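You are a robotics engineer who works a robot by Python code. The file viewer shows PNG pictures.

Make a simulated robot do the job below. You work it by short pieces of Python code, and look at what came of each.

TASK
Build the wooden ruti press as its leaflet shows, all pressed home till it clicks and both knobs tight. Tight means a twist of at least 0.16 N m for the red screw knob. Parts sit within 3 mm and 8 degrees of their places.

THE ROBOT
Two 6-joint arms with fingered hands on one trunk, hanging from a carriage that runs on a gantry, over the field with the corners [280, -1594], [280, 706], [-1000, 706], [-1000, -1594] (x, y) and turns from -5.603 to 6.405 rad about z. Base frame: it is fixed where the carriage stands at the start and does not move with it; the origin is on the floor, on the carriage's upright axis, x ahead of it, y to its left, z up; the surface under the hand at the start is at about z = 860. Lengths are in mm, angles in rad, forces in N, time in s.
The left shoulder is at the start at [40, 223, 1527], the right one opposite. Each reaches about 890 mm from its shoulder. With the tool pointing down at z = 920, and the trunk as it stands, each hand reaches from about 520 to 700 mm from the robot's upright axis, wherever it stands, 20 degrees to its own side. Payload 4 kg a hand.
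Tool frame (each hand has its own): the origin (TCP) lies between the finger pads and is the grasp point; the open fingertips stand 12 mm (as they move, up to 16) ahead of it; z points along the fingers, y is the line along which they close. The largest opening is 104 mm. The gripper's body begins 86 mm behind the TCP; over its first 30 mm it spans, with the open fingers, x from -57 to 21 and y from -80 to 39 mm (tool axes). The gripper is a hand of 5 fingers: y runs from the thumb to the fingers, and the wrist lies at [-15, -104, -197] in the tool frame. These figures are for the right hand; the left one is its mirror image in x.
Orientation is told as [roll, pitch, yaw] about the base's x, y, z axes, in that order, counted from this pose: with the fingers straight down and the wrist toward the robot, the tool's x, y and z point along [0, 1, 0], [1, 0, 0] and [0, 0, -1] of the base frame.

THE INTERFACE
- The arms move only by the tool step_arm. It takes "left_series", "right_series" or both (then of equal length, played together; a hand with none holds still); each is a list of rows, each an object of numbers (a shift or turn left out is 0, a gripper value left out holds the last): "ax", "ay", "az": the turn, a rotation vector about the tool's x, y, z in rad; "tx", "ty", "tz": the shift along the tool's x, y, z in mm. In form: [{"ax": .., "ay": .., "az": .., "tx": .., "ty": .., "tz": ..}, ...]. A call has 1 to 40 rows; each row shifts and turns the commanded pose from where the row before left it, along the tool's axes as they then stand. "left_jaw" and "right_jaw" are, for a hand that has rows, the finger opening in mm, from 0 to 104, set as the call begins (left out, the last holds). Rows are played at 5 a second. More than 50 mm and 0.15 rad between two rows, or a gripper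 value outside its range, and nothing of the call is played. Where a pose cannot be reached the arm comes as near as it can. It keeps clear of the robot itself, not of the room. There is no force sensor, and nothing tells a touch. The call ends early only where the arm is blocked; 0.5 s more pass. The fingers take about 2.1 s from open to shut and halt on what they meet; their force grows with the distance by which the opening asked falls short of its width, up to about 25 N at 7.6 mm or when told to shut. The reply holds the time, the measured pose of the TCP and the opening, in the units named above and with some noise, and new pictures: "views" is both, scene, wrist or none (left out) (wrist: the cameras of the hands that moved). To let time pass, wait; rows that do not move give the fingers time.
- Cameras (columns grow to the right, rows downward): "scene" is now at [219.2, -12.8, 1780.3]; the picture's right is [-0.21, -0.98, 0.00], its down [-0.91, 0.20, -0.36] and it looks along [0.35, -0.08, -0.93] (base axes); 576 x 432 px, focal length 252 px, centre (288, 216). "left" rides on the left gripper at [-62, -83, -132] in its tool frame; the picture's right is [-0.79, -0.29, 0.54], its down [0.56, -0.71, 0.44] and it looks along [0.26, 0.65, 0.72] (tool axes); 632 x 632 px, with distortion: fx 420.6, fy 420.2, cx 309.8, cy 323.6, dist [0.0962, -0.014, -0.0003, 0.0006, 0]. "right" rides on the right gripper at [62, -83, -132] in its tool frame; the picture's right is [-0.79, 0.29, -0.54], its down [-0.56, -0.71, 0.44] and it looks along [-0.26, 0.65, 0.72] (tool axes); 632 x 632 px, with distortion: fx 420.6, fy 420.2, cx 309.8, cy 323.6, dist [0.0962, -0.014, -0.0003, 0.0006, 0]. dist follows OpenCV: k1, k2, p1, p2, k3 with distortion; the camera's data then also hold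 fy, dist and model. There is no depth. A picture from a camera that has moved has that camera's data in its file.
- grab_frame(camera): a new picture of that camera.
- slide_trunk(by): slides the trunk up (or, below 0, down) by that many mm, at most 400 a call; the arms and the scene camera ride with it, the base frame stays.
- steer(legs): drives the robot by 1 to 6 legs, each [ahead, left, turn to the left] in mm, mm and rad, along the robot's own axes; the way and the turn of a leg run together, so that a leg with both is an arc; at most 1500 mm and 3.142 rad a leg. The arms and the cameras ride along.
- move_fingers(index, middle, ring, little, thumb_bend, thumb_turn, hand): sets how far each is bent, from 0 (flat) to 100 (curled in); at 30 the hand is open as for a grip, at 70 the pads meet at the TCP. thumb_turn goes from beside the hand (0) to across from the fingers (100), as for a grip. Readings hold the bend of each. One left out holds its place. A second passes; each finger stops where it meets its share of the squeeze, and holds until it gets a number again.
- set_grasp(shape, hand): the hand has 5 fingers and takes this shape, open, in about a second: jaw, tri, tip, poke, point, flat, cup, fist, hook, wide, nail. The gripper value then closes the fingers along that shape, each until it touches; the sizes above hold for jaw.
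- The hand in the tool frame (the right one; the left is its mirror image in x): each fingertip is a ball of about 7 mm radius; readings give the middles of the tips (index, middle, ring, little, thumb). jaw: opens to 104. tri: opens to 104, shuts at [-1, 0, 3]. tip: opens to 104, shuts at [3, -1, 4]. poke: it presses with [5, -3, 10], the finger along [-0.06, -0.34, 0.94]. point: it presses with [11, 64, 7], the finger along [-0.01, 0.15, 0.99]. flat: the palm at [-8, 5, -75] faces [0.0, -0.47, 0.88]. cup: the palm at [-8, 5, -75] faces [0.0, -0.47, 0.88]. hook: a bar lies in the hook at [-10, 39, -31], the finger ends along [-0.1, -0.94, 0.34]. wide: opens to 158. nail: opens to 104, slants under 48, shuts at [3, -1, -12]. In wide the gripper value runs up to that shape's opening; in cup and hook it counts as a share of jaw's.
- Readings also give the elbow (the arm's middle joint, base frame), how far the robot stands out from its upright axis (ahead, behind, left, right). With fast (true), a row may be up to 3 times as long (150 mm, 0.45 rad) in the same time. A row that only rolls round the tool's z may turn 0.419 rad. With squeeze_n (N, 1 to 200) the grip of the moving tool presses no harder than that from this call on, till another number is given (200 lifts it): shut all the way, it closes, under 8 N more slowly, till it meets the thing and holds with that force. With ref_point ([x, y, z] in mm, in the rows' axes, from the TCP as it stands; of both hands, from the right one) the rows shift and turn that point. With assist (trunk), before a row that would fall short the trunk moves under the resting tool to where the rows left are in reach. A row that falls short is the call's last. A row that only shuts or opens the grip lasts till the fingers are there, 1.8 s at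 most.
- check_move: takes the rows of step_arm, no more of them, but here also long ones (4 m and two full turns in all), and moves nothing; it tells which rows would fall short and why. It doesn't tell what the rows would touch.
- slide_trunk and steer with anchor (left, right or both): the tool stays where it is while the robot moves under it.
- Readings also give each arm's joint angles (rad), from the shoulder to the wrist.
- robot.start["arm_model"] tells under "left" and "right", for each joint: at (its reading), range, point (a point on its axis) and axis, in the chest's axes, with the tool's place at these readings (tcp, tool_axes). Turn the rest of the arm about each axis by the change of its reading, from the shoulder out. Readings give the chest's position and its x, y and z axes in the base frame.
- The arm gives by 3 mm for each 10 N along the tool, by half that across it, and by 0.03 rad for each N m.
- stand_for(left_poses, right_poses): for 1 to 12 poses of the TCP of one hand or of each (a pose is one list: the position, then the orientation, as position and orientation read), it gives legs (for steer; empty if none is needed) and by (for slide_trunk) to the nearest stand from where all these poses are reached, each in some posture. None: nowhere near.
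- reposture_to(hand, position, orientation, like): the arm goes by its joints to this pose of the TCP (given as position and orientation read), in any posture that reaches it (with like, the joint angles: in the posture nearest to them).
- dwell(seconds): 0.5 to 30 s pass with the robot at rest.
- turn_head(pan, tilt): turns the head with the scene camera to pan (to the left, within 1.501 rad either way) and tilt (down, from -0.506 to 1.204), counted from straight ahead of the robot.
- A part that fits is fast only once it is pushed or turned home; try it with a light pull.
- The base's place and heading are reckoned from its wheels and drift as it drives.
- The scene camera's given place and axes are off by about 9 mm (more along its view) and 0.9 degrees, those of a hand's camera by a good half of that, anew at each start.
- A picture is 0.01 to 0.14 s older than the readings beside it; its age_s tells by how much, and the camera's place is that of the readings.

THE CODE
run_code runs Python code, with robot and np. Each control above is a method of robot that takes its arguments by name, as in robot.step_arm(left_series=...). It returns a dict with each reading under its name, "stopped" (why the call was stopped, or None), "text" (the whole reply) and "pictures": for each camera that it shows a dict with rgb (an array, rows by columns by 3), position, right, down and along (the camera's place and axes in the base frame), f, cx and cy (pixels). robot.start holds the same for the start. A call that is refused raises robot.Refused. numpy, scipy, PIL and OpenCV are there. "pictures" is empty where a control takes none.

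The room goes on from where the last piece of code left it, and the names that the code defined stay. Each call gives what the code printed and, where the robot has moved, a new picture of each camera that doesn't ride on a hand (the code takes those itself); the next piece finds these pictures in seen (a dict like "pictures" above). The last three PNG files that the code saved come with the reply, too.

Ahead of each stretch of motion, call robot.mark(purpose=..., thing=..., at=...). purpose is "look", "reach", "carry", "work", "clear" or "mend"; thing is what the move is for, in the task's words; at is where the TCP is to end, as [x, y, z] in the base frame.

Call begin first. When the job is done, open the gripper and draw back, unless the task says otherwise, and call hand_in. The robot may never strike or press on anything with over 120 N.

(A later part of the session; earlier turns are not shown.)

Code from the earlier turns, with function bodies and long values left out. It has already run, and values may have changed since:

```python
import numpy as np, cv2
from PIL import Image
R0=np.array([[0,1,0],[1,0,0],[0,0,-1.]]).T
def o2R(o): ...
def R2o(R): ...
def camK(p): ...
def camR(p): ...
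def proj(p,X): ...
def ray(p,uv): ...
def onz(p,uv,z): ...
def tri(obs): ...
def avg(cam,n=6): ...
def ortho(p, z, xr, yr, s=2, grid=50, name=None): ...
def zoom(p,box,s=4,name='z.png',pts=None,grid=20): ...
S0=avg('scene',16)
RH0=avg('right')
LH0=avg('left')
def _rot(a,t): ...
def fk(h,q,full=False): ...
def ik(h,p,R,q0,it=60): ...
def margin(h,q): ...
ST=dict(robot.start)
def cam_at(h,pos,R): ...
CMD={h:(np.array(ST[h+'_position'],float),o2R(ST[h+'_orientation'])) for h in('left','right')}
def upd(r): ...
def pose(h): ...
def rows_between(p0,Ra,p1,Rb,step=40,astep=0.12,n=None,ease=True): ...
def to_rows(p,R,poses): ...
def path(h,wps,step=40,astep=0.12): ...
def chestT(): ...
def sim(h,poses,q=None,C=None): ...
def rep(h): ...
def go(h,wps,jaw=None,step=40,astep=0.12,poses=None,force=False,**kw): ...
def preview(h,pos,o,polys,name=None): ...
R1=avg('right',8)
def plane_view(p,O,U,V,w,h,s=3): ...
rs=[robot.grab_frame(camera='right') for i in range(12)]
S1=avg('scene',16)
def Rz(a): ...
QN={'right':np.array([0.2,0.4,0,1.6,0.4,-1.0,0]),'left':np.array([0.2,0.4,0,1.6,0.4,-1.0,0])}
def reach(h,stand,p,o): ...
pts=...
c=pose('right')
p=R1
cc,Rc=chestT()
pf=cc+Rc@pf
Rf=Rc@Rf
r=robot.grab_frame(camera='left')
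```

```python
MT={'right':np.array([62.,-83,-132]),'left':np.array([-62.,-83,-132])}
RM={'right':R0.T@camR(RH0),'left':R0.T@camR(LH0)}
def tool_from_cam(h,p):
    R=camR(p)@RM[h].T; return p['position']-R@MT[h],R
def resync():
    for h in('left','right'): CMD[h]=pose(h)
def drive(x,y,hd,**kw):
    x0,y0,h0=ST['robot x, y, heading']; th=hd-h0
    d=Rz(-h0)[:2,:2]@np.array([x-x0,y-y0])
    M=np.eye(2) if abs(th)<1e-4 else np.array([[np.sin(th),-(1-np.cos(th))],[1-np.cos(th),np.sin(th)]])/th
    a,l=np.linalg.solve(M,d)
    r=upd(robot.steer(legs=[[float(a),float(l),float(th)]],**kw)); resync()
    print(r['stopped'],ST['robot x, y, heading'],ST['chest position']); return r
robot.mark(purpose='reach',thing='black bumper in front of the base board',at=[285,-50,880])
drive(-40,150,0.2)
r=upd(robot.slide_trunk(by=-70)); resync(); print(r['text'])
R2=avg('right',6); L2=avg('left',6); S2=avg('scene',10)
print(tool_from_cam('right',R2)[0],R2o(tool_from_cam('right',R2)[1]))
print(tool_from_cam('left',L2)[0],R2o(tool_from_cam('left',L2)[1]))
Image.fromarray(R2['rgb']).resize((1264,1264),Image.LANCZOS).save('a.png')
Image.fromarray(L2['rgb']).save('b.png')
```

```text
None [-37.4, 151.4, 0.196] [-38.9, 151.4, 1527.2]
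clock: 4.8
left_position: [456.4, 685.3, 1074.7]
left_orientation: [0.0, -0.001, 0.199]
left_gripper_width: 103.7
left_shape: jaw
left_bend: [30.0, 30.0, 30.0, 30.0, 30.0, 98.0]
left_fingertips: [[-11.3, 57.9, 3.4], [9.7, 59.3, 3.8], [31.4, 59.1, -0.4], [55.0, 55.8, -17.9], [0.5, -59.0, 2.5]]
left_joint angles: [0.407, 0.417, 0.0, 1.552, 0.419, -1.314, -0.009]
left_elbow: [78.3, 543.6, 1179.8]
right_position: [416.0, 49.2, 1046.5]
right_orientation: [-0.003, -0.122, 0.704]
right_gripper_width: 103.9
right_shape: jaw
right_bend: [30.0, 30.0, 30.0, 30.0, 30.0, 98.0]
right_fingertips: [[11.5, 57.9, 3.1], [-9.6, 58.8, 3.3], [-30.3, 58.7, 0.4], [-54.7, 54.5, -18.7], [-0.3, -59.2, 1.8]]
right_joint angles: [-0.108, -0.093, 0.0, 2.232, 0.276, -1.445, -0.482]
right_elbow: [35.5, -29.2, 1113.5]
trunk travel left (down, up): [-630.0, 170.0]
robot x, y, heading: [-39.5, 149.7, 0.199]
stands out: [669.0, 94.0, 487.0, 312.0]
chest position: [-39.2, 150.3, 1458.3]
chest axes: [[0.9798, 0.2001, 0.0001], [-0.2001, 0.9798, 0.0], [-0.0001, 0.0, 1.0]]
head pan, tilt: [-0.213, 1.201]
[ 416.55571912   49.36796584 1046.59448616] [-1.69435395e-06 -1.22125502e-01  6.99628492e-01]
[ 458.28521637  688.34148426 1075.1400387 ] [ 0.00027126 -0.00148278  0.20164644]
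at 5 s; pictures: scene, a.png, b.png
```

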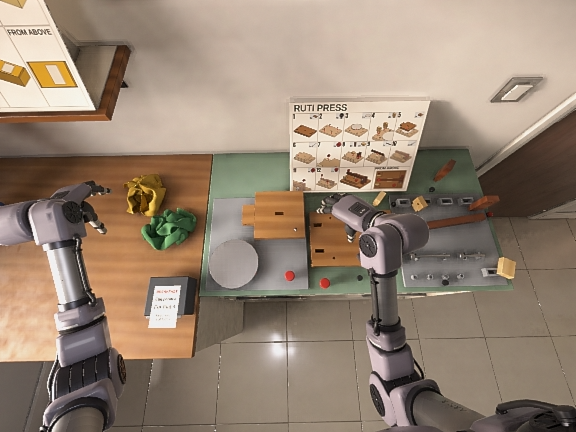

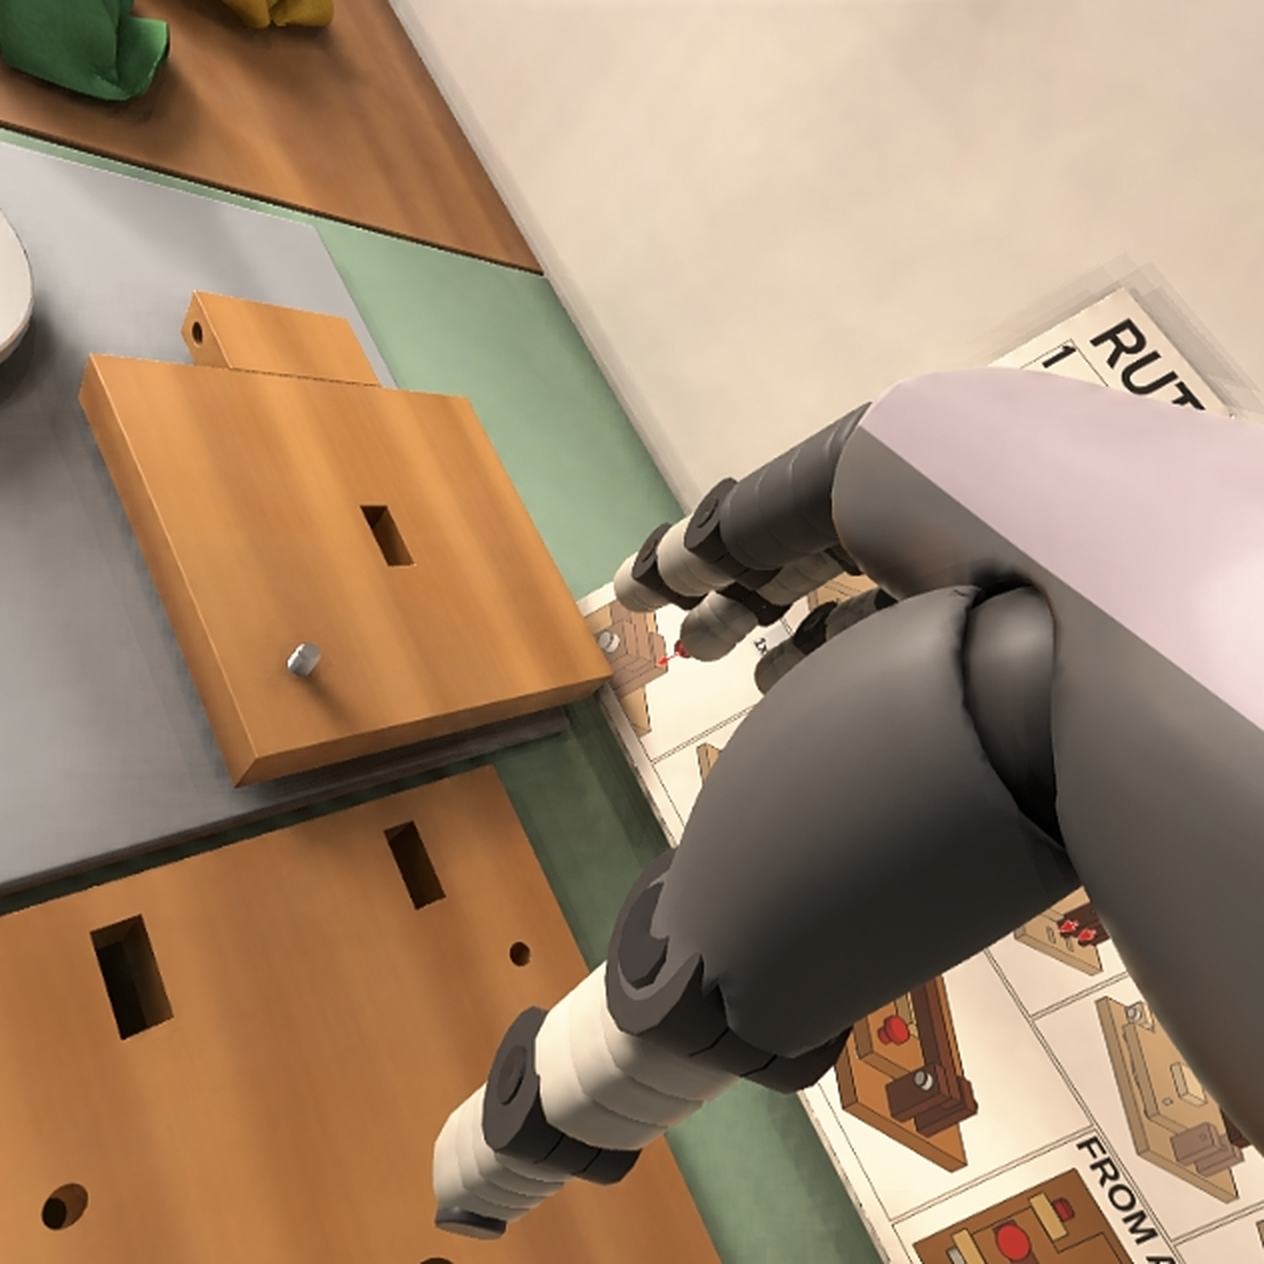

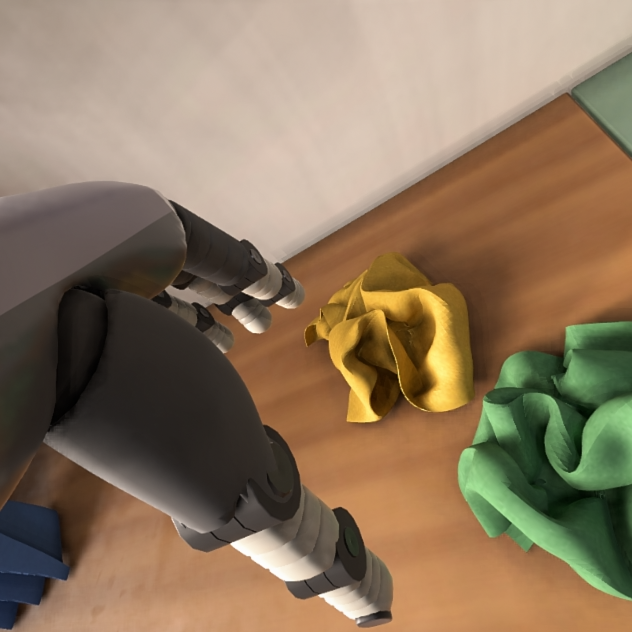

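```python
robot.mark(purpose='reach',thing='black bumper in front of the base board',at=[283,-50,880])
r=upd(robot.set_grasp(shape='tri',hand='right')); print(ST['right_fingertips'],ST['right_bend'])
go('right',[((280,-52,960),(0,0,0.6))],jaw=44)
print(ST['right_fingertips'],ST['right_bend'])
R3=avg('right',6); S3=avg('scene',10)
print(tool_from_cam('right',R3)[0],R2o(tool_from_cam('right',R3)[1]))
Image.fromarray(R3['rgb']).resize((1264,1264),Image.LANCZOS).save('a.png')
zoom(S2,(130,260,210,340),10,'b.png',grid=0);
```

```text
[[11.5, 57.9, 3.1], [-9.6, 58.8, 3.3], [-25.1, -6.9, -51.4], [-41.7, -10.3, -56.7], [-0.3, -59.2, 1.8]] [30.0, 30.0, 93.0, 92.0, 30.0, 98.0]
right pos [280.7 -52.  956.7] ori [ 0.003 -0.001  0.6  ] d [ 0.7  0.  -3.3] da [0.003 0.001 0.   ] w 44.8 t 7.2 chest [-39.1, 150.3, 1458.4]
[[8.1, 29.8, 4.8], [-10.0, 28.3, 4.1], [-25.7, -7.1, -55.0], [-42.2, -9.8, -62.0], [0.0, -29.7, 2.3]] [52.0, 54.0, 95.0, 96.0, 53.0, 100.0]
[281.05798173 -52.69767316 957.38957169] [ 3.64710618e-03 -1.78455181e-04  5.99969165e-01]
at 7 s; pictures: scene, a.png, b.png
```

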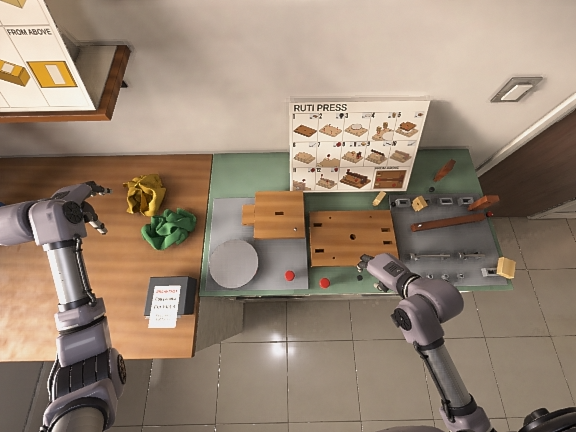

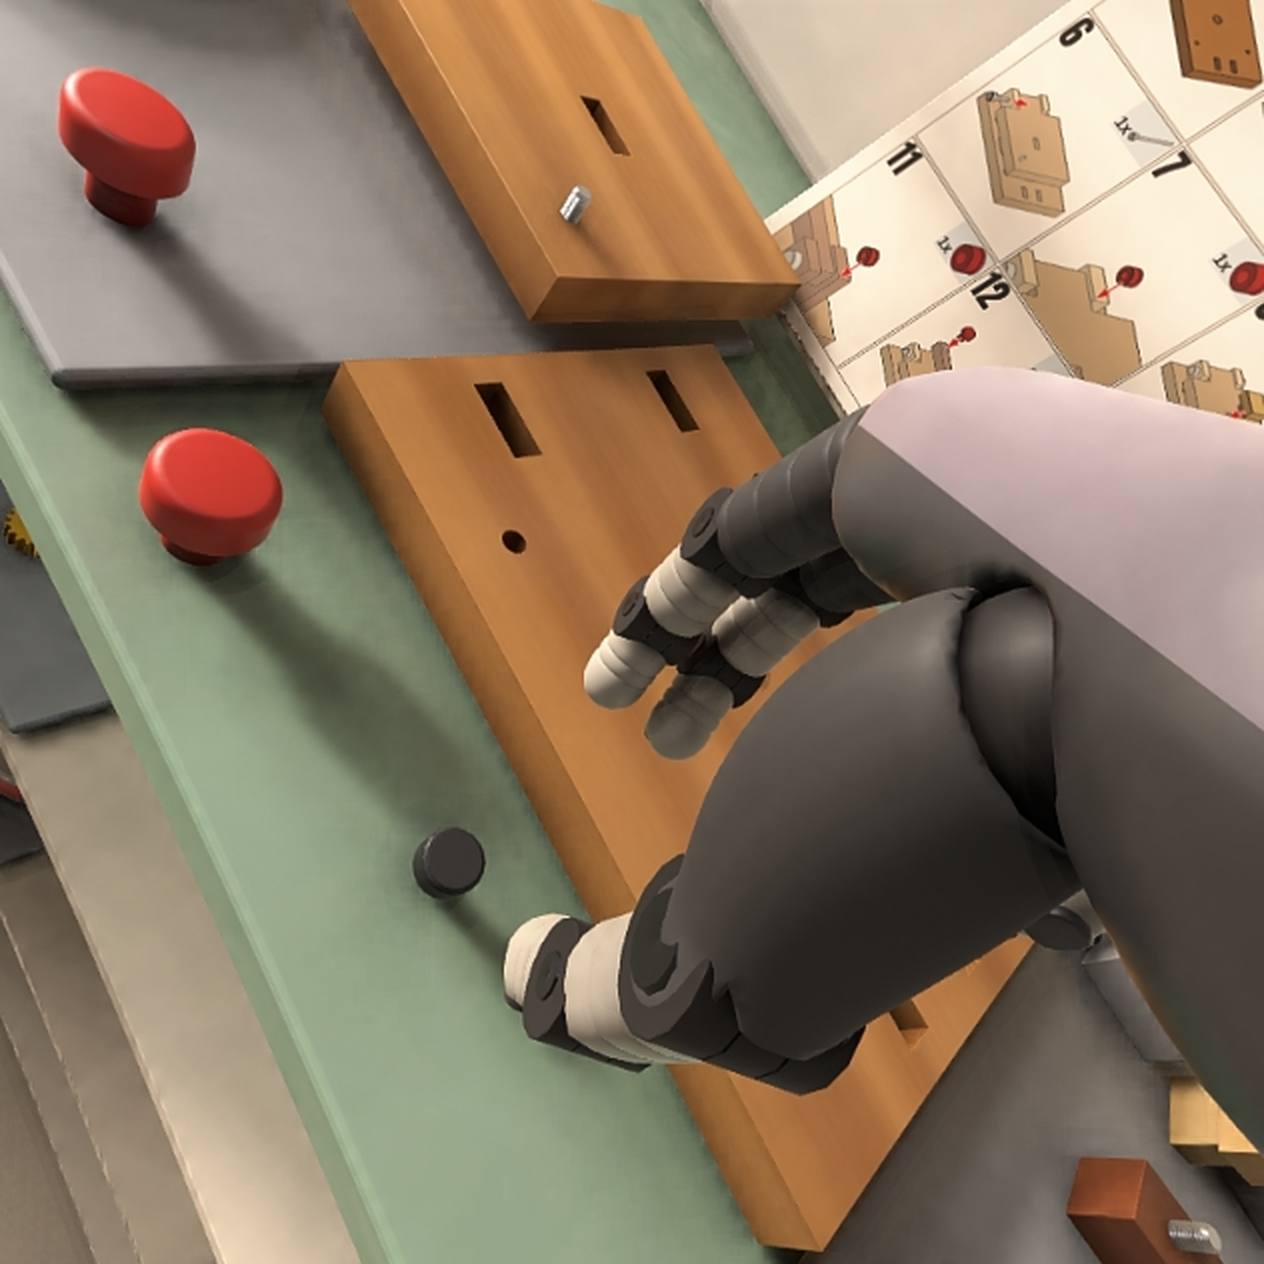

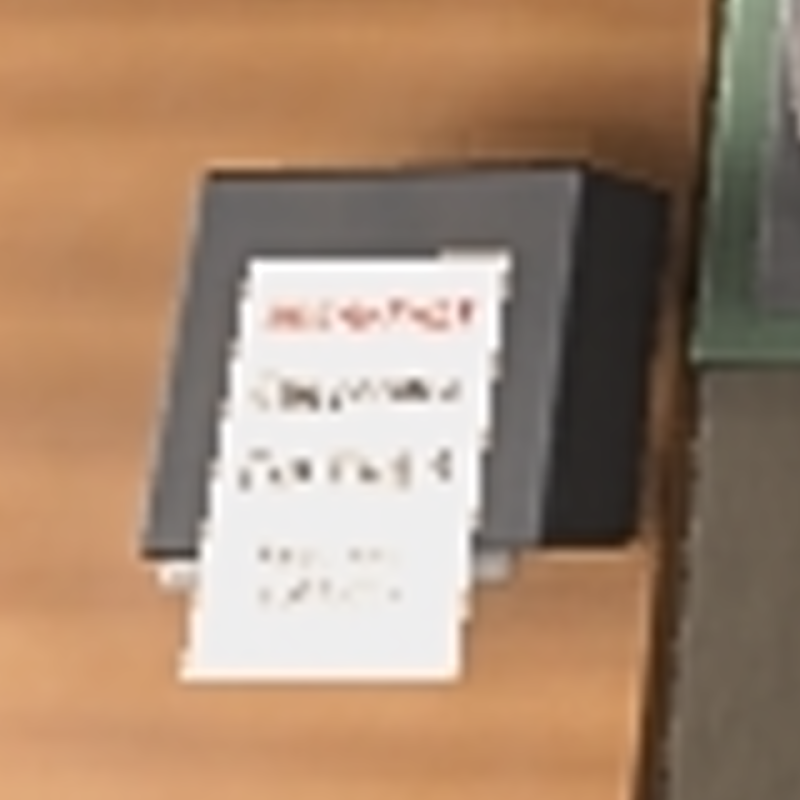

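```python
lib=r'''
from scipy.optimize import least_squares
from scipy.ndimage import map_coordinates
def rv2R(v):
    v=np.asarray(v,float); t=np.linalg.norm(v)
    return np.eye(3) if t<1e-12 else _rot(v/t,t)
AX={'z':np.eye(3),'x':np.array([[0,0,1],[1,0,0],[0,1,0.]]),'y':np.array([[0,1,0],[0,0,1],[1,0,0.]])}
def box(c,s,k='box'): return dict(k=k,c=np.array(c,float),R=np.eye(3),h=np.array(s,float)/2)
def cyl(c,d,l,ax='z',k='cyl'): return dict(k=k,c=np.array(c,float),R=AX[ax],h=np.array([d/2,d/2,l/2],float))
def place(prims,p,R): return [dict(k=q['k'],c=p+R@q['c'],R=R@q['R'],h=q['h']) for q in prims]
def opose(P,n):
    R=rv2R([P.get(n+'.rx',0),P.get(n+'.ry',0),0])@Rz(P.get(n+'.a',0))
    return np.array([P[n+'.x'],P[n+'.y'],P[n+'.z']]),R
def setp(n,x,y,z,a=0,rx=0,ry=0):
    for k,v in zip(('x','y','z','a','rx','ry'),(x,y,z,a,rx,ry)): P[n+'.'+k]=float(v)
def getobj(P,n): return place(SH[n.split('_')[0].rstrip('0123456789')](P),*opose(P,n))
def standT(P,s):
    # world = Rz(a)*(X-c)+c+d
    a=P.get(s+'.a',0); c=np.array([400.,0,0]); R=Rz(a)
    return R,c-R@c+np.array([P.get(s+'.x',0),P.get(s+'.y',0),P.get(s+'.z',0)])
def vcam(P,v):
    V=VW[v]; p=V['pic']; c=V['cam']; R=V['R']
    pos=p['position']+R@np.array([P.get(c+'.t%d'%i,0) for i in range(3)])+np.array([P.get(v+'.t%d'%i,0) for i in range(3)])
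    R=rv2R([P.get(v+'.r%d'%i,0) for i in range(3)])@R@rv2R([P.get(c+'.r%d'%i,0) for i in range(3)])
    Rs,ts=standT(P,V['stand']); R=Rs@R
    q=dict(p); q['position']=Rs@pos+ts; q['right'],q['down'],q['along']=R.T; q['_R']=R
    return q
def camR(p):
    if '_R' in p: return p['_R']
    M=np.array([p['right'],p['down'],p['along']],float).T
    u,s,vt=np.linalg.svd(M); return u@vt
def addview(v,pic,cam,stand,mask=None):
    VW[v]=dict(pic=pic,cam=cam,stand=stand,R=camR(pic),mask=mask,f=np.sqrt(pic['rgb'].astype(np.float32)+10)*16)
def vtool(v):
    V=VW[v]; p,R=tool_from_cam(V['cam'],V['pic']); Rs,ts=standT(P,V['stand']); return Rs@p+ts,Rs@R
def occluded(C,X,prims):
    D=X-C; L=np.linalg.norm(D,axis=1); occ=np.zeros(len(X),bool)
    for q in prims:
        if q['k'] not in('box','cyl','obox','ocyl'): continue
        h=np.maximum(q['h']-0.25,0.05); o=(q['R'].T@(C-q['c']))/h; d=(D@q['R'])/h; d=np.where(np.abs(d)<1e-12,1e-12,d)
        t1=(-1-o)/d; t2=(1-o)/d; lo=np.minimum(t1,t2); hi=np.maximum(t1,t2)
        if q['k'].endswith('box'): a=lo.max(1); b=hi.min(1)
        else:
            A=d[:,0]**2+d[:,1]**2; B=o[0]*d[:,0]+o[1]*d[:,1]; Cc=o[0]**2+o[1]**2-1; ds=B*B-A*Cc; s=np.sqrt(np.maximum(ds,0))
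            a=np.maximum((-B-s)/A,lo[:,2]); b=np.where(ds>0,np.minimum((-B+s)/A,hi[:,2]),-1e9)
        occ|=(a<b)&(a<1-0.3/L)&(b>0)
    return occ
def samples(q,cam,sp=3.):
    C=cam['position']; h=q['h']; k=q['k']; out=[]
    s=sp*np.linalg.norm(q['c']-C)/cam['f']; o=q['R'].T@(C-q['c'])
    def seg(a,b):
        a=np.array(a,float); b=np.array(b,float); L=np.linalg.norm((b-a)*h); n=int(min(60,max(1,L/s-1)))
        t=(np.arange(n)+1)/(n+1); out.append((a+(b-a)*t[:,None],np.tile(b-a,(n,1))))
    def circ(z):
        n=int(min(90,max(10,2*np.pi*h[0]/s))); t=np.arange(n)*2*np.pi/n
        out.append((np.c_[np.cos(t),np.sin(t),np.full(n,z)],np.c_[-np.sin(t),np.cos(t),0*t]))
    if k=='box':
        for i in range(3):
            for a in(-1,1):
                for b in(-1,1):
                    e0=np.roll([-1,a,b],i); e1=np.roll([1,a,b],i); seg(e0,e1)
    elif k=='slot':
        for a in(-1,1): seg((-1,a,1),(1,a,1)); seg((a,-1,1),(a,1,1))
    elif k=='hole': circ(1); circ(-1)
    elif k=='ring': circ(1)
    elif k in('cyl','side'):
        if k=='cyl': circ(1); circ(-1)
        r=np.hypot(o[0],o[1])
        if r>h[0]*1.01:
            for sg in(-1,1):
                t=np.arctan2(o[1],o[0])+sg*np.arccos(h[0]/r); seg((np.cos(t),np.sin(t),-1),(np.cos(t),np.sin(t),1))
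    if not out: return np.zeros((0,3)),np.zeros((0,3))
    return np.vstack([a for a,b in out]),np.vstack([b for a,b in out])
def vis(v,objs,occ=(),sp=3.):
    cam=vcam(P,v); G={n:getobj(P,n) for n in list(objs)+list(occ)}; allp=[q for n in G for q in G[n]]; H,W=cam['rgb'].shape[:2]; res=[]
    for n in objs:
        for i,q in enumerate(G[n]):
            u,t=samples(q,cam,sp)
            if not len(u): continue
            X=q['c']+(u*q['h'])@q['R'].T; T=(t*q['h'])@q['R'].T; T/=np.linalg.norm(T,axis=1)[:,None]
            uv=proj(cam,X); ok=(uv[:,0]>3)&(uv[:,0]<W-4)&(uv[:,1]>3)&(uv[:,1]<H-4)&~occluded(cam['position'],X,allp)
            m=VW[v]['mask']
            if m is not None: ok&=m[np.clip(uv[:,1],0,H-1).astype(int),np.clip(uv[:,0],0,W-1).astype(int)]==0
            if not ok.any(): continue
            d=proj(cam,X+0.1*T)-uv; d/=np.linalg.norm(d,axis=1)[:,None]+1e-12
            res.append(dict(v=v,n=n,i=i,u=u[ok],uv=uv[ok],t=d[ok]))
    return res
def find(v,objs,R=3,occ=(),thr=4,sp=3.):
    res=[]; F=VW[v]['f']
    for e in vis(v,objs,occ,sp):
        uv,t=e['uv'],e['t']; nr=np.c_[-t[:,1],t[:,0]]; s=np.arange(-R-1,R+1.01,0.25); prof=0
        for a in(-1,0,1):
            Q=uv[:,None,:]+nr[:,None,:]*s[None,:,None]+a*t[:,None,:]
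            prof=prof+cv2.remap(F,Q[...,0].astype(np.float32),Q[...,1].astype(np.float32),cv2.INTER_CUBIC)/3
        g=np.linalg.norm(prof[:,6:]-prof[:,:-6],axis=2)/1.5; ss=s[3:-3]
        pk=np.zeros_like(g); pk[:,1:-1]=np.where((g[:,1:-1]>=g[:,:-2])&(g[:,1:-1]>=g[:,2:]),g[:,1:-1],0)
        j=(pk*np.exp(-0.5*(ss/(0.7*R))**2)).argmax(1); r=np.arange(len(j)); ok=pk[r,j]>thr; j=np.clip(j,1,len(ss)-2)
        a,b,c=g[r,j-1],g[r,j],g[r,j+1]; off=ss[j]+0.25*np.clip(0.5*(a-c)/(a-2*b+c-1e-9),-1,1)
        if ok.any(): res.append(dict(v=v,n=e['n'],i=e['i'],u=e['u'][ok],m=(uv+nr*off[:,None])[ok],nr=nr[ok]))
    return res
def solve(free,E=(),PT=(),prior={},sig=0.7,verbose=True):
    free=list(free); x0=np.array([P.get(k,0.) for k in free])
    sc=np.array([0.003 if (k.split('.')[-1] in('a','rx','ry','r0','r1','r2')) else 1. for k in free])
    vs={e['v'] for e in E}|{e[0] for e in PT}; ns={e['n'] for e in E}|{e[1] for e in PT}
    Ev={v:[e for e in E if e['v']==v] for v in vs}
    M={v:(np.vstack([e['m'] for e in Ev[v]]),np.vstack([e['nr'] for e in Ev[v]])) for v in vs if Ev[v]}
    def f(x,split=False):
        Q=dict(P); Q.update(zip(free,x)); cams={v:vcam(Q,v) for v in vs}; G={n:getobj(Q,n) for n in ns}; r={}
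        for v in M:
            X=np.vstack([(lambda q:q['c']+(e['u']*q['h'])@q['R'].T)(G[e['n']][e['i']]) for e in Ev[v]])
            r[v]=((proj(cams[v],X)-M[v][0])*M[v][1]).sum(1)
        rp=[]
        for v,n,i,u,m in PT:
            q=G[n][i]; rp.append(proj(cams[v],q['c']+q['R']@(np.array(u)*q['h']))[0]-m)
        if split: return r,rp
        rob=lambda z:np.sign(z)*np.sqrt(np.log1p(z*z))
        return np.concatenate([rob(a/sig)*0.6 for a in r.values()]+[np.ravel(rp)/1.0]+[[(Q.get(k,0)-m)/s for k,(m,s) in prior.items() if k in free]])
    o=least_squares(lambda y:f(x0+y*sc),np.zeros(len(free)),diff_step=None,method='lm' ,max_nfev=40*len(free))
    x=x0+o.x*sc; P.update(zip(free,map(float,x)))
    sd=np.sqrt(np.diag(np.linalg.pinv(o.jac.T@o.jac)))*sc
    if verbose:
        r,rp=f(x,True)
        print('edges',{v:(len(a),round(float(np.median(np.abs(a))),2)) for v,a in r.items()},'pts',np.round(np.linalg.norm(rp,axis=1),1) if rp else '')
        print('  '.join(('%s=%.4f(%.4f)' if s<1 else '%s=%.2f(%.2f)')%(k,a,b) for k,a,b,s in zip(free,x,sd,sc)))
def fit(free,VO,Rs=(4,2.5,1.5),PT=(),prior={},occ=(),thr=4,sp=3.,verbose=True):
    for j,R in enumerate(Rs):
        E=[e for v,objs in VO.items() for e in find(v,objs,R,[o for o in occ if o not in objs],thr,sp)]
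        solve(free,E,PT,prior,sig=max(0.5,R/3),verbose=verbose and j==len(Rs)-1)
def show(v,objs,box=None,s=2,name=None,occ=(),pts=None,grid=0,gain=1,m=25):
    V=vis(v,objs,occ,2.5); im=VW[v]['pic']['rgb']
    if gain!=1: im=(255*(im/255.)**(1/gain)).astype(np.uint8)
    if box=='auto':
        U=np.vstack([e['uv'] for e in V]); c=(U.min(0)+U.max(0))/2; w=(U.max(0)-U.min(0)).max()/2+m; box=(c[0]-w,c[1]-w,c[0]+w,c[1]+w); s=s/(2*w)
    if box is None: box=(0,0,im.shape[1],im.shape[0])
    box=[int(b) for b in box]
    o=zoom(im,box,s,None,pts,grid)
    for e in V:
        for u,w in e['uv']: cv2.circle(o,(int(round((u-box[0])*s+(s-1)/2)),int(round((w-box[1])*s+(s-1)/2))),1,(0,255,255),-1)
    if name: Image.fromarray(o).save(name)
    return o
def tile(ims,name,n=2):
    H=max(i.shape[0] for i in ims); W=max(i.shape[1] for i in ims); R=-(-len(ims)//n); o=np.zeros((R*H,min(n,len(ims))*W,3),np.uint8)
    for k,i in enumerate(ims): o[(k//n)*H:(k//n)*H+i.shape[0],(k%n)*W:(k%n)*W+i.shape[1]]=i
    Image.fromarray(o).save(name)
'''
exec(lib); P={}; VW={}; SH={}
# board frame: origin on top face centre
def sh_base(P):
    o=[box((0,0,-P['bt']/2),(P['bw'],P['bl'],P['bt']))]
    for sx in(-1,1): o.append(box((sx*P['s1x'],P['s1y'],-1),(P['sw'],P['sl'],2),'slot'))
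    for sx in(-1,1): o.append(box((sx*P['s2x'],P['s2y'],-1),(P['sw'],P['sl'],2),'slot'))
    for sx in(-1,1):
        for sy in(-1,1): o.append(cyl((sx*P['hx'],P['hc']+sy*P['hy'],-1),P['hd'],2,k='ring'))
    o.append(cyl((0,P['hc'],-1),P['cd'],2,k='ring'))
    return o
def sh_lid(P):
    return [box((0,0,-P['lt']/2),(P['lw'],P['ll'],P['lt'])),box((0,P['ll']/2+P['tl']/2,-P['lt']/2),(P['tw'],P['tl'],P['lt'])),
      box((0,P['lsy'],-1),(P['sw'],P['sl'],2),'slot'),cyl((P['ux'],P['uy'],P['uh']/2),P['ud'],P['uh'],k='side'),cyl((0,P['lhy'],P['lhz']),P['phd'],P['tw'],'x','hole')]
SH.update(base=sh_base,lid=sh_lid)
P.update(bw=190,bl=280,bt=20,s1x=46,s1y=115,s2x=22,s2y=-115,sw=13,sl=29,hx=70,hy=70,hc=0,hd=7,cd=19,lt=20,lw=168,ll=168,tl=42,tw=70,lsy=0,ux=-55,uy=-55,uh=12,ud=7,lhy=108,lhz=-10,phd=8)
setp('base',420,-35,885); setp('lid',495,205,925)
def pm(*polys):
    m=np.zeros((632,632),np.uint8)
    for p in polys: cv2.fillPoly(m,[np.array(p,np.int32)],1)
    return cv2.dilate(m,np.ones((7,7),np.uint8))
BODY=[(418,225),(436,198),(460,183),(500,183),(632,205),(632,580),(540,445),(432,515),(420,540),(400,548),(330,525),(310,480),(340,425),(355,385),(400,335),(440,300),(420,270)]
MOPEN=pm(BODY,[(305,290),(325,262),(360,238),(436,198),(440,300),(385,348),(345,332),(338,305),(315,305)],[(340,425),(305,480),(245,510),(215,590),(220,617),(255,618),(320,588),(420,520)])
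M44=pm(BODY,[(290,345),(312,292),(352,246),(436,198),(440,300),(350,382),(325,378),(320,355),(300,355)],[(250,480),(268,455),(320,455),(330,538),(262,518)])
addview('RH0',RH0,'right','st0',MOPEN); addview('R1',R1,'right','st0',MOPEN); addview('R2',R2,'right','st1',MOPEN); addview('R3',R3,'right','st1',M44)
d2=lambda u,v:np.array([u,v])/2-0.25
PT=[('R3','base',0,(-1,1,1),d2(344,361)),('R3','base',0,(-1,1,-1),d2(321,409)),('R3','base',0,(1,1,1),d2(712,345)),('R3','base',0,(-1,-1,1),d2(820,1251)),('R3','base',0,(-1,-1,-1),d2(759,1243)),
('R3','base',6,(0,0,1),d2(514,541)),('R3','base',1,(-1,1,1),d2(475,384)),('R3','base',1,(1,-1,1),d2(541,455)),('R3','base',2,(-1,1,1),d2(646,371)),('R3','base',2,(1,-1,1),d2(699,430)),
('R3','lid',0,(-1,-1,1),d2(557,277)),('R3','lid',0,(-1,-1,-1),d2(533,321)),('R3','lid',0,(1,-1,1),d2(799,285)),('R3','lid',0,(1,1,1),d2(640,16)),('R3','lid',2,(-1,1,1),d2(581,97)),('R3','lid',3,(0,0,1),d2(581,193)),('R3','lid',3,(0,0,-1),d2(569,217)),
('R2','lid',0,(-1,1,1),d2(93,354)),('R2','lid',0,(-1,1,-1),d2(79,396)),('R2','lid',0,(1,1,1),d2(468,397)),('R2','lid',0,(1,-1,1),d2(612,676)),('R2','lid',0,(-1,-1,1),d2(252,762)),('R2','lid',1,(-1,1,1),d2(196,292)),('R2','lid',1,(1,1,1),d2(349,319)),('R2','lid',4,(0,0,-1),d2(197,332)),('R2','lid',3,(0,0,1),d2(308,654)),
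('R2','base',0,(1,1,1),d2(496,767)),('R2','base',8,(0,0,1),d2(520,953)),('R2','base',6,(0,0,1),d2(65,1206)),('R2','base',1,(-1,1,1),d2(90,931)),('R2','base',1,(1,-1,1),d2(173,1018)),('R2','base',2,(-1,1,1),d2(384,827)),('R2','base',2,(1,-1,1),d2(445,899)),
('R1','base',0,(1,-1,1),d2(414,889)),('R1','base',0,(1,1,1),d2(76,389)),('R1','base',7,(0,0,1),d2(276,779)),('R1','base',8,(0,0,1),d2(99,519)),('R1','base',4,(-1,1,1),d2(188,908)),('R1','base',4,(1,-1,1),d2(259,958)),('R1','base',3,(-1,1,1),d2(51,986)),('R1','base',3,(1,-1,1),d2(137,1039)),('R1','lid',0,(1,-1,1),d2(209,326)),('R1','lid',0,(1,1,1),d2(26,68))]
def ks(n,s): return [n+'.'+k for k in s.split()]
PRI={}
for c in('right','left'):
    for i in range(3): PRI[c+'.t%d'%i]=(0,3.5); PRI[c+'.r%d'%i]=(0,0.007)
for i in range(3): PRI['scene.t%d'%i]=(0,7); PRI['scene.r%d'%i]=(0,0.012)
for s in ['st%d'%i for i in range(20)]: PRI.update({s+'.x':(0,3),s+'.y':(0,3),s+'.a':(0,0.004)})
CAL=lambda c:ks(c,'t0 t1 t2 r0 r1 r2')
DB='bw bl bt s1x s1y s2x s2y sw sl hx hy hc'.split(); DL='lt lw ll tl tw lsy ux uy uh lhy lhz'.split()
solve(ks('base','x y z a')+ks('lid','x y z a')+DB+DL+CAL('right')+ks('st0','x y a'),PT=PT,prior=PRI)
fit(ks('base','x y z a')+ks('lid','x y z a')+DB+DL+['hd','cd','ud','phd']+CAL('right')+ks('st0','x y a'),{v:['base','lid'] for v in('R1','R2','R3')},PT=PT,prior=PRI)
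tile([show(v,['base','lid'],s=1.4) for v in('R1','R2','R3')],'a.png')
```

```text
edges {} pts [0.7 0.4 1.6 0.5 0.4 0.5 0.8 0.5 0.1 0.5 0.6 1.6 1.7 0.6 0.3 0.6 0.5 1.3
 0.4 1.2 0.6 2.1 0.6 1.1 0.  0.1 1.1 0.4 0.5 0.8 0.3 1.5 0.8 0.3 1.6 0.2
 0.7 0.5 0.8 0.9 0.6 1.1 0.9]
base.x=418.17(3.94)  base.y=-34.59(3.52)  base.z=887.73(3.95)  base.a=-0.0009(0.0028)  lid.x=502.05(3.94)  lid.y=212.06(3.73)  lid.z=903.89(3.99)  lid.a=-0.0084(0.0035)  bw=190.05(1.03)  bl=281.92(1.10)  bt=23.13(0.77)  s1x=45.08(0.32)  s1y=115.19(0.53)  s2x=22.00(0.30)  s2y=-114.24(0.88)  sw=11.69(0.37)  sl=30.64(0.41)  hx=70.05(0.40)  hy=69.74(0.56)  hc=0.53(0.63)  lt=22.50(0.82)  lw=168.20(1.03)  ll=169.83(0.92)  tl=42.05(0.92)  tw=69.43(1.29)  lsy=-0.62(1.06)  ux=-59.55(1.04)  uy=-55.19(0.91)  uh=10.78(1.10)  lhy=116.24(1.98)  lhz=-11.29(1.97)  right.t0=-0.21(3.42)  right.t1=1.88(3.19)  right.t2=0.43(3.39)  right.r0=-0.0096(0.0028)  right.r1=0.0051(0.0036)  right.r2=-0.0043(0.0019)  st0.x=-0.14(0.84)  st0.y=0.40(1.00)  st0.a=-0.0002(0.0021)
edges {'R1': (342, 0.13), 'R2': (663, 0.13), 'R3': (596, 0.14)} pts [1.4 1.  0.8 0.6 0.8 0.4 1.  0.7 0.4 0.6 0.4 2.  1.7 0.9 0.6 0.8 0.7 2.1
 0.9 0.9 1.2 2.8 1.5 1.4 0.2 0.5 2.7 0.4 0.4 0.4 0.6 1.7 1.3 0.3 3.4 0.1
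 0.2 1.1 1.  0.7 0.8 0.8 1.2]
base.x=415.63(3.45)  base.y=-35.66(2.66)  base.z=887.61(3.18)  base.a=0.0000(0.0015)  lid.x=500.39(3.34)  lid.y=211.23(2.90)  lid.z=903.20(3.15)  lid.a=-0.0035(0.0016)  bw=189.53(0.50)  bl=283.32(0.65)  bt=24.66(0.18)  s1x=44.96(0.14)  s1y=114.64(0.27)  s2x=21.91(0.09)  s2y=-114.65(0.30)  sw=12.36(0.09)  sl=30.41(0.18)  hx=69.90(0.21)  hy=69.73(0.22)  hc=-0.05(0.17)  lt=23.33(0.13)  lw=169.59(0.49)  ll=169.55(0.49)  tl=42.84(0.29)  tw=69.81(0.37)  lsy=0.03(0.34)  ux=-60.26(0.86)  uy=-55.47(0.74)  uh=11.00(1.08)  lhy=115.55(0.67)  lhz=-11.00(0.59)  hd=8.49(0.16)  cd=20.73(0.43)  ud=7.99(0.36)  phd=8.45(0.70)  right.t0=-1.04(3.38)  right.t1=4.39(1.77)  right.t2=-1.34(3.02)  right.r0=-0.0084(0.0011)  right.r1=0.0043(0.0010)  right.r2=-0.0034(0.0011)  st0.x=0.34(0.60)  st0.y=0.18(0.41)  st0.a=-0.0012(0.0006)
at 7 s; pictures: a.png
```

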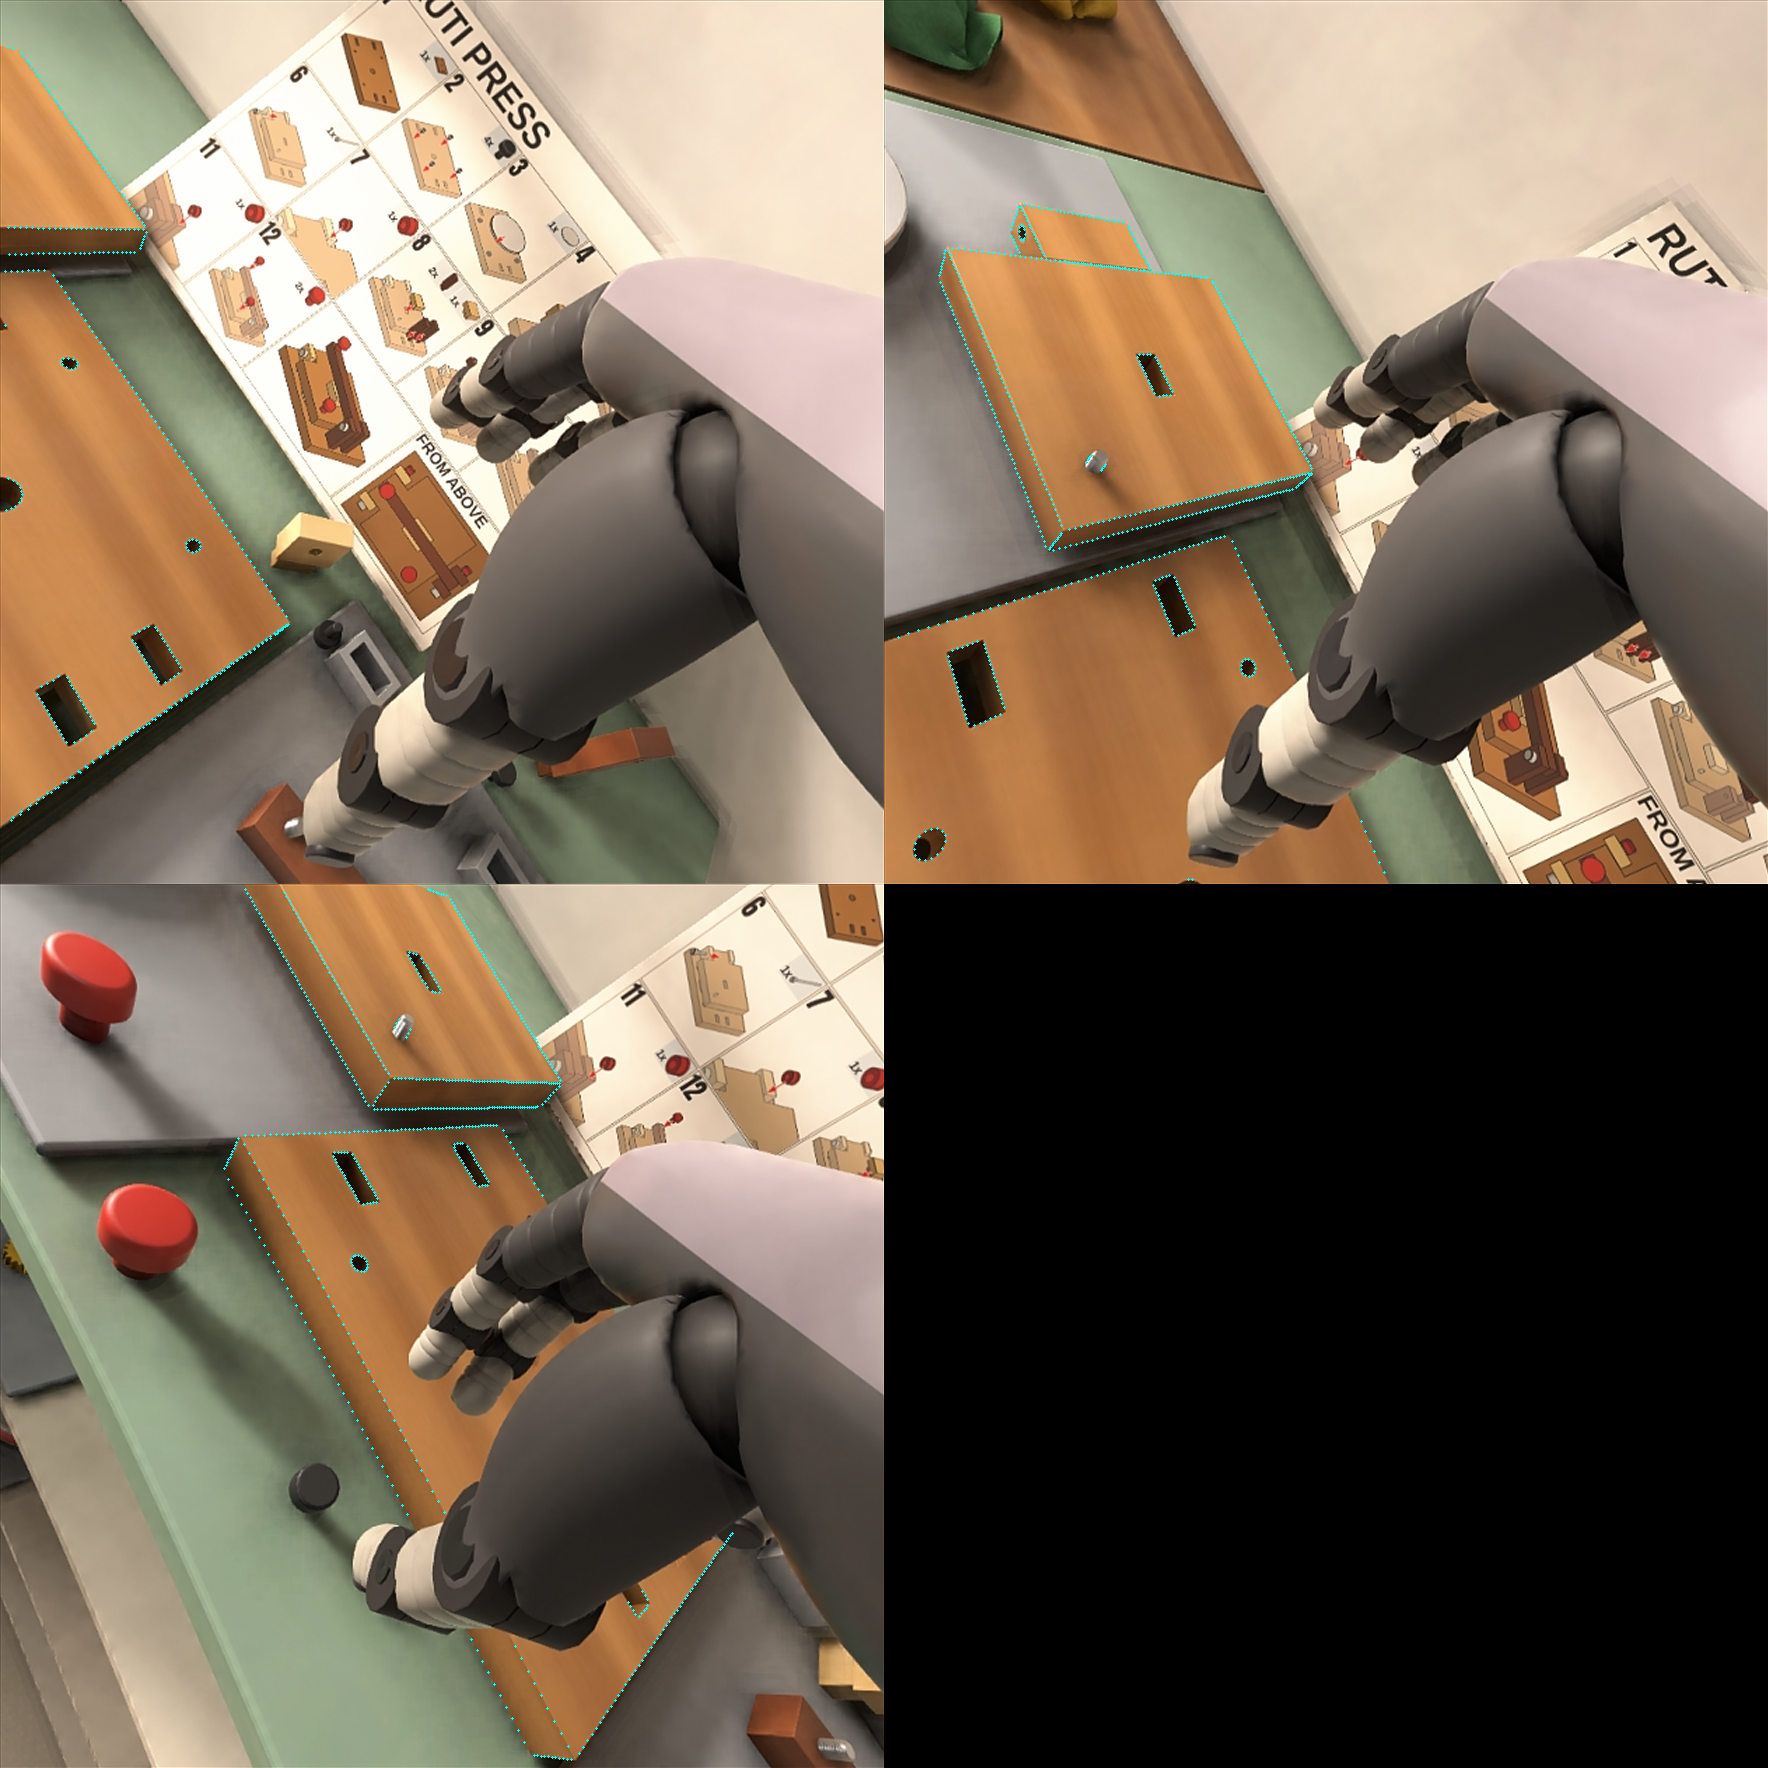

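```python
TIPS={'R2':[[11.5, 57.9, 3.1], [-9.6, 58.8, 3.3], [-30.3, 58.7, 0.4],[-0.3, -59.2, 1.8]],'R3':[[8.1, 29.8, 4.8], [-10.0, 28.3, 4.1],[0.0, -29.7, 2.3]]}
def showtips(v,tips,box,s,r=7):
    cam=vcam(P,v); p,R=vtool(v); pts=[]
    for t in tips:
        X=p+R@np.array(t); d=X-cam['position']; d/=np.linalg.norm(d); a=np.cross(d,[0,0,1]); a/=np.linalg.norm(a); b=np.cross(d,a)
        pts+=[X+r*(np.cos(w)*a+np.sin(w)*b) for w in np.linspace(0,6.28,16)]
    return zoom(VW[v]['pic'],box,s,None,proj(cam,pts),10)
tile([showtips('R2',TIPS['R2'],(295,255,405,365),7),showtips('R2',TIPS['R2'],(195,522,305,632),7),showtips('R3',TIPS['R3'],(275,290,385,400),7),showtips('R3',TIPS['R3'],(200,405,310,515),7)],'a.png')
c0=vcam(P,'RH0'); c1=vcam(P,'R1')
for nm,a,b in[('socket1 far-left top',(11,302),(260,449.5)),('leaf corner',(71,303.5),(300.5,464.5)),('tray corner',(7,284.5),(255,427.5)),('post top',(223,302),(451,521)),('bumperD',(164.5,353),(358,553))]:
    print(nm,tri([(c0,a),(c1,b)]))
tile([zoom(RH0,(0,280,160,440),5,None,grid=10),zoom(RH0,(140,280,300,440),5,None,grid=10),zoom(RH0,(150,400,310,560),5,None,grid=10),zoom(R1,(170,350,280,460),7,None,grid=10)],'b.png')
```

```text
socket1 far-left top (array([ 555.6862456 , -209.51545511,  885.44640619]), [array([-0. ,  1.4]), array([ 0.5, -1.3])])
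leaf corner (array([ 584.11997386, -246.12612323,  887.02423321]), [array([-0.,  1.]), array([ 0.4, -1. ])])
tray corner (array([ 577.72437093, -190.39821327,  867.47143252]), [array([0. , 0.8]), array([ 0.3, -0.7])])
post top (array([ 634.34160108, -364.04863731,  961.55865001]), [array([-0.1,  1.8]), array([ 0.5, -2.1])])
bumperD (array([ 595.28372807, -348.12208544,  873.44230353]), [array([-0.2,  2.5]), array([ 0.9, -3.1])])
at 7 s; pictures: a.png, b.png
```

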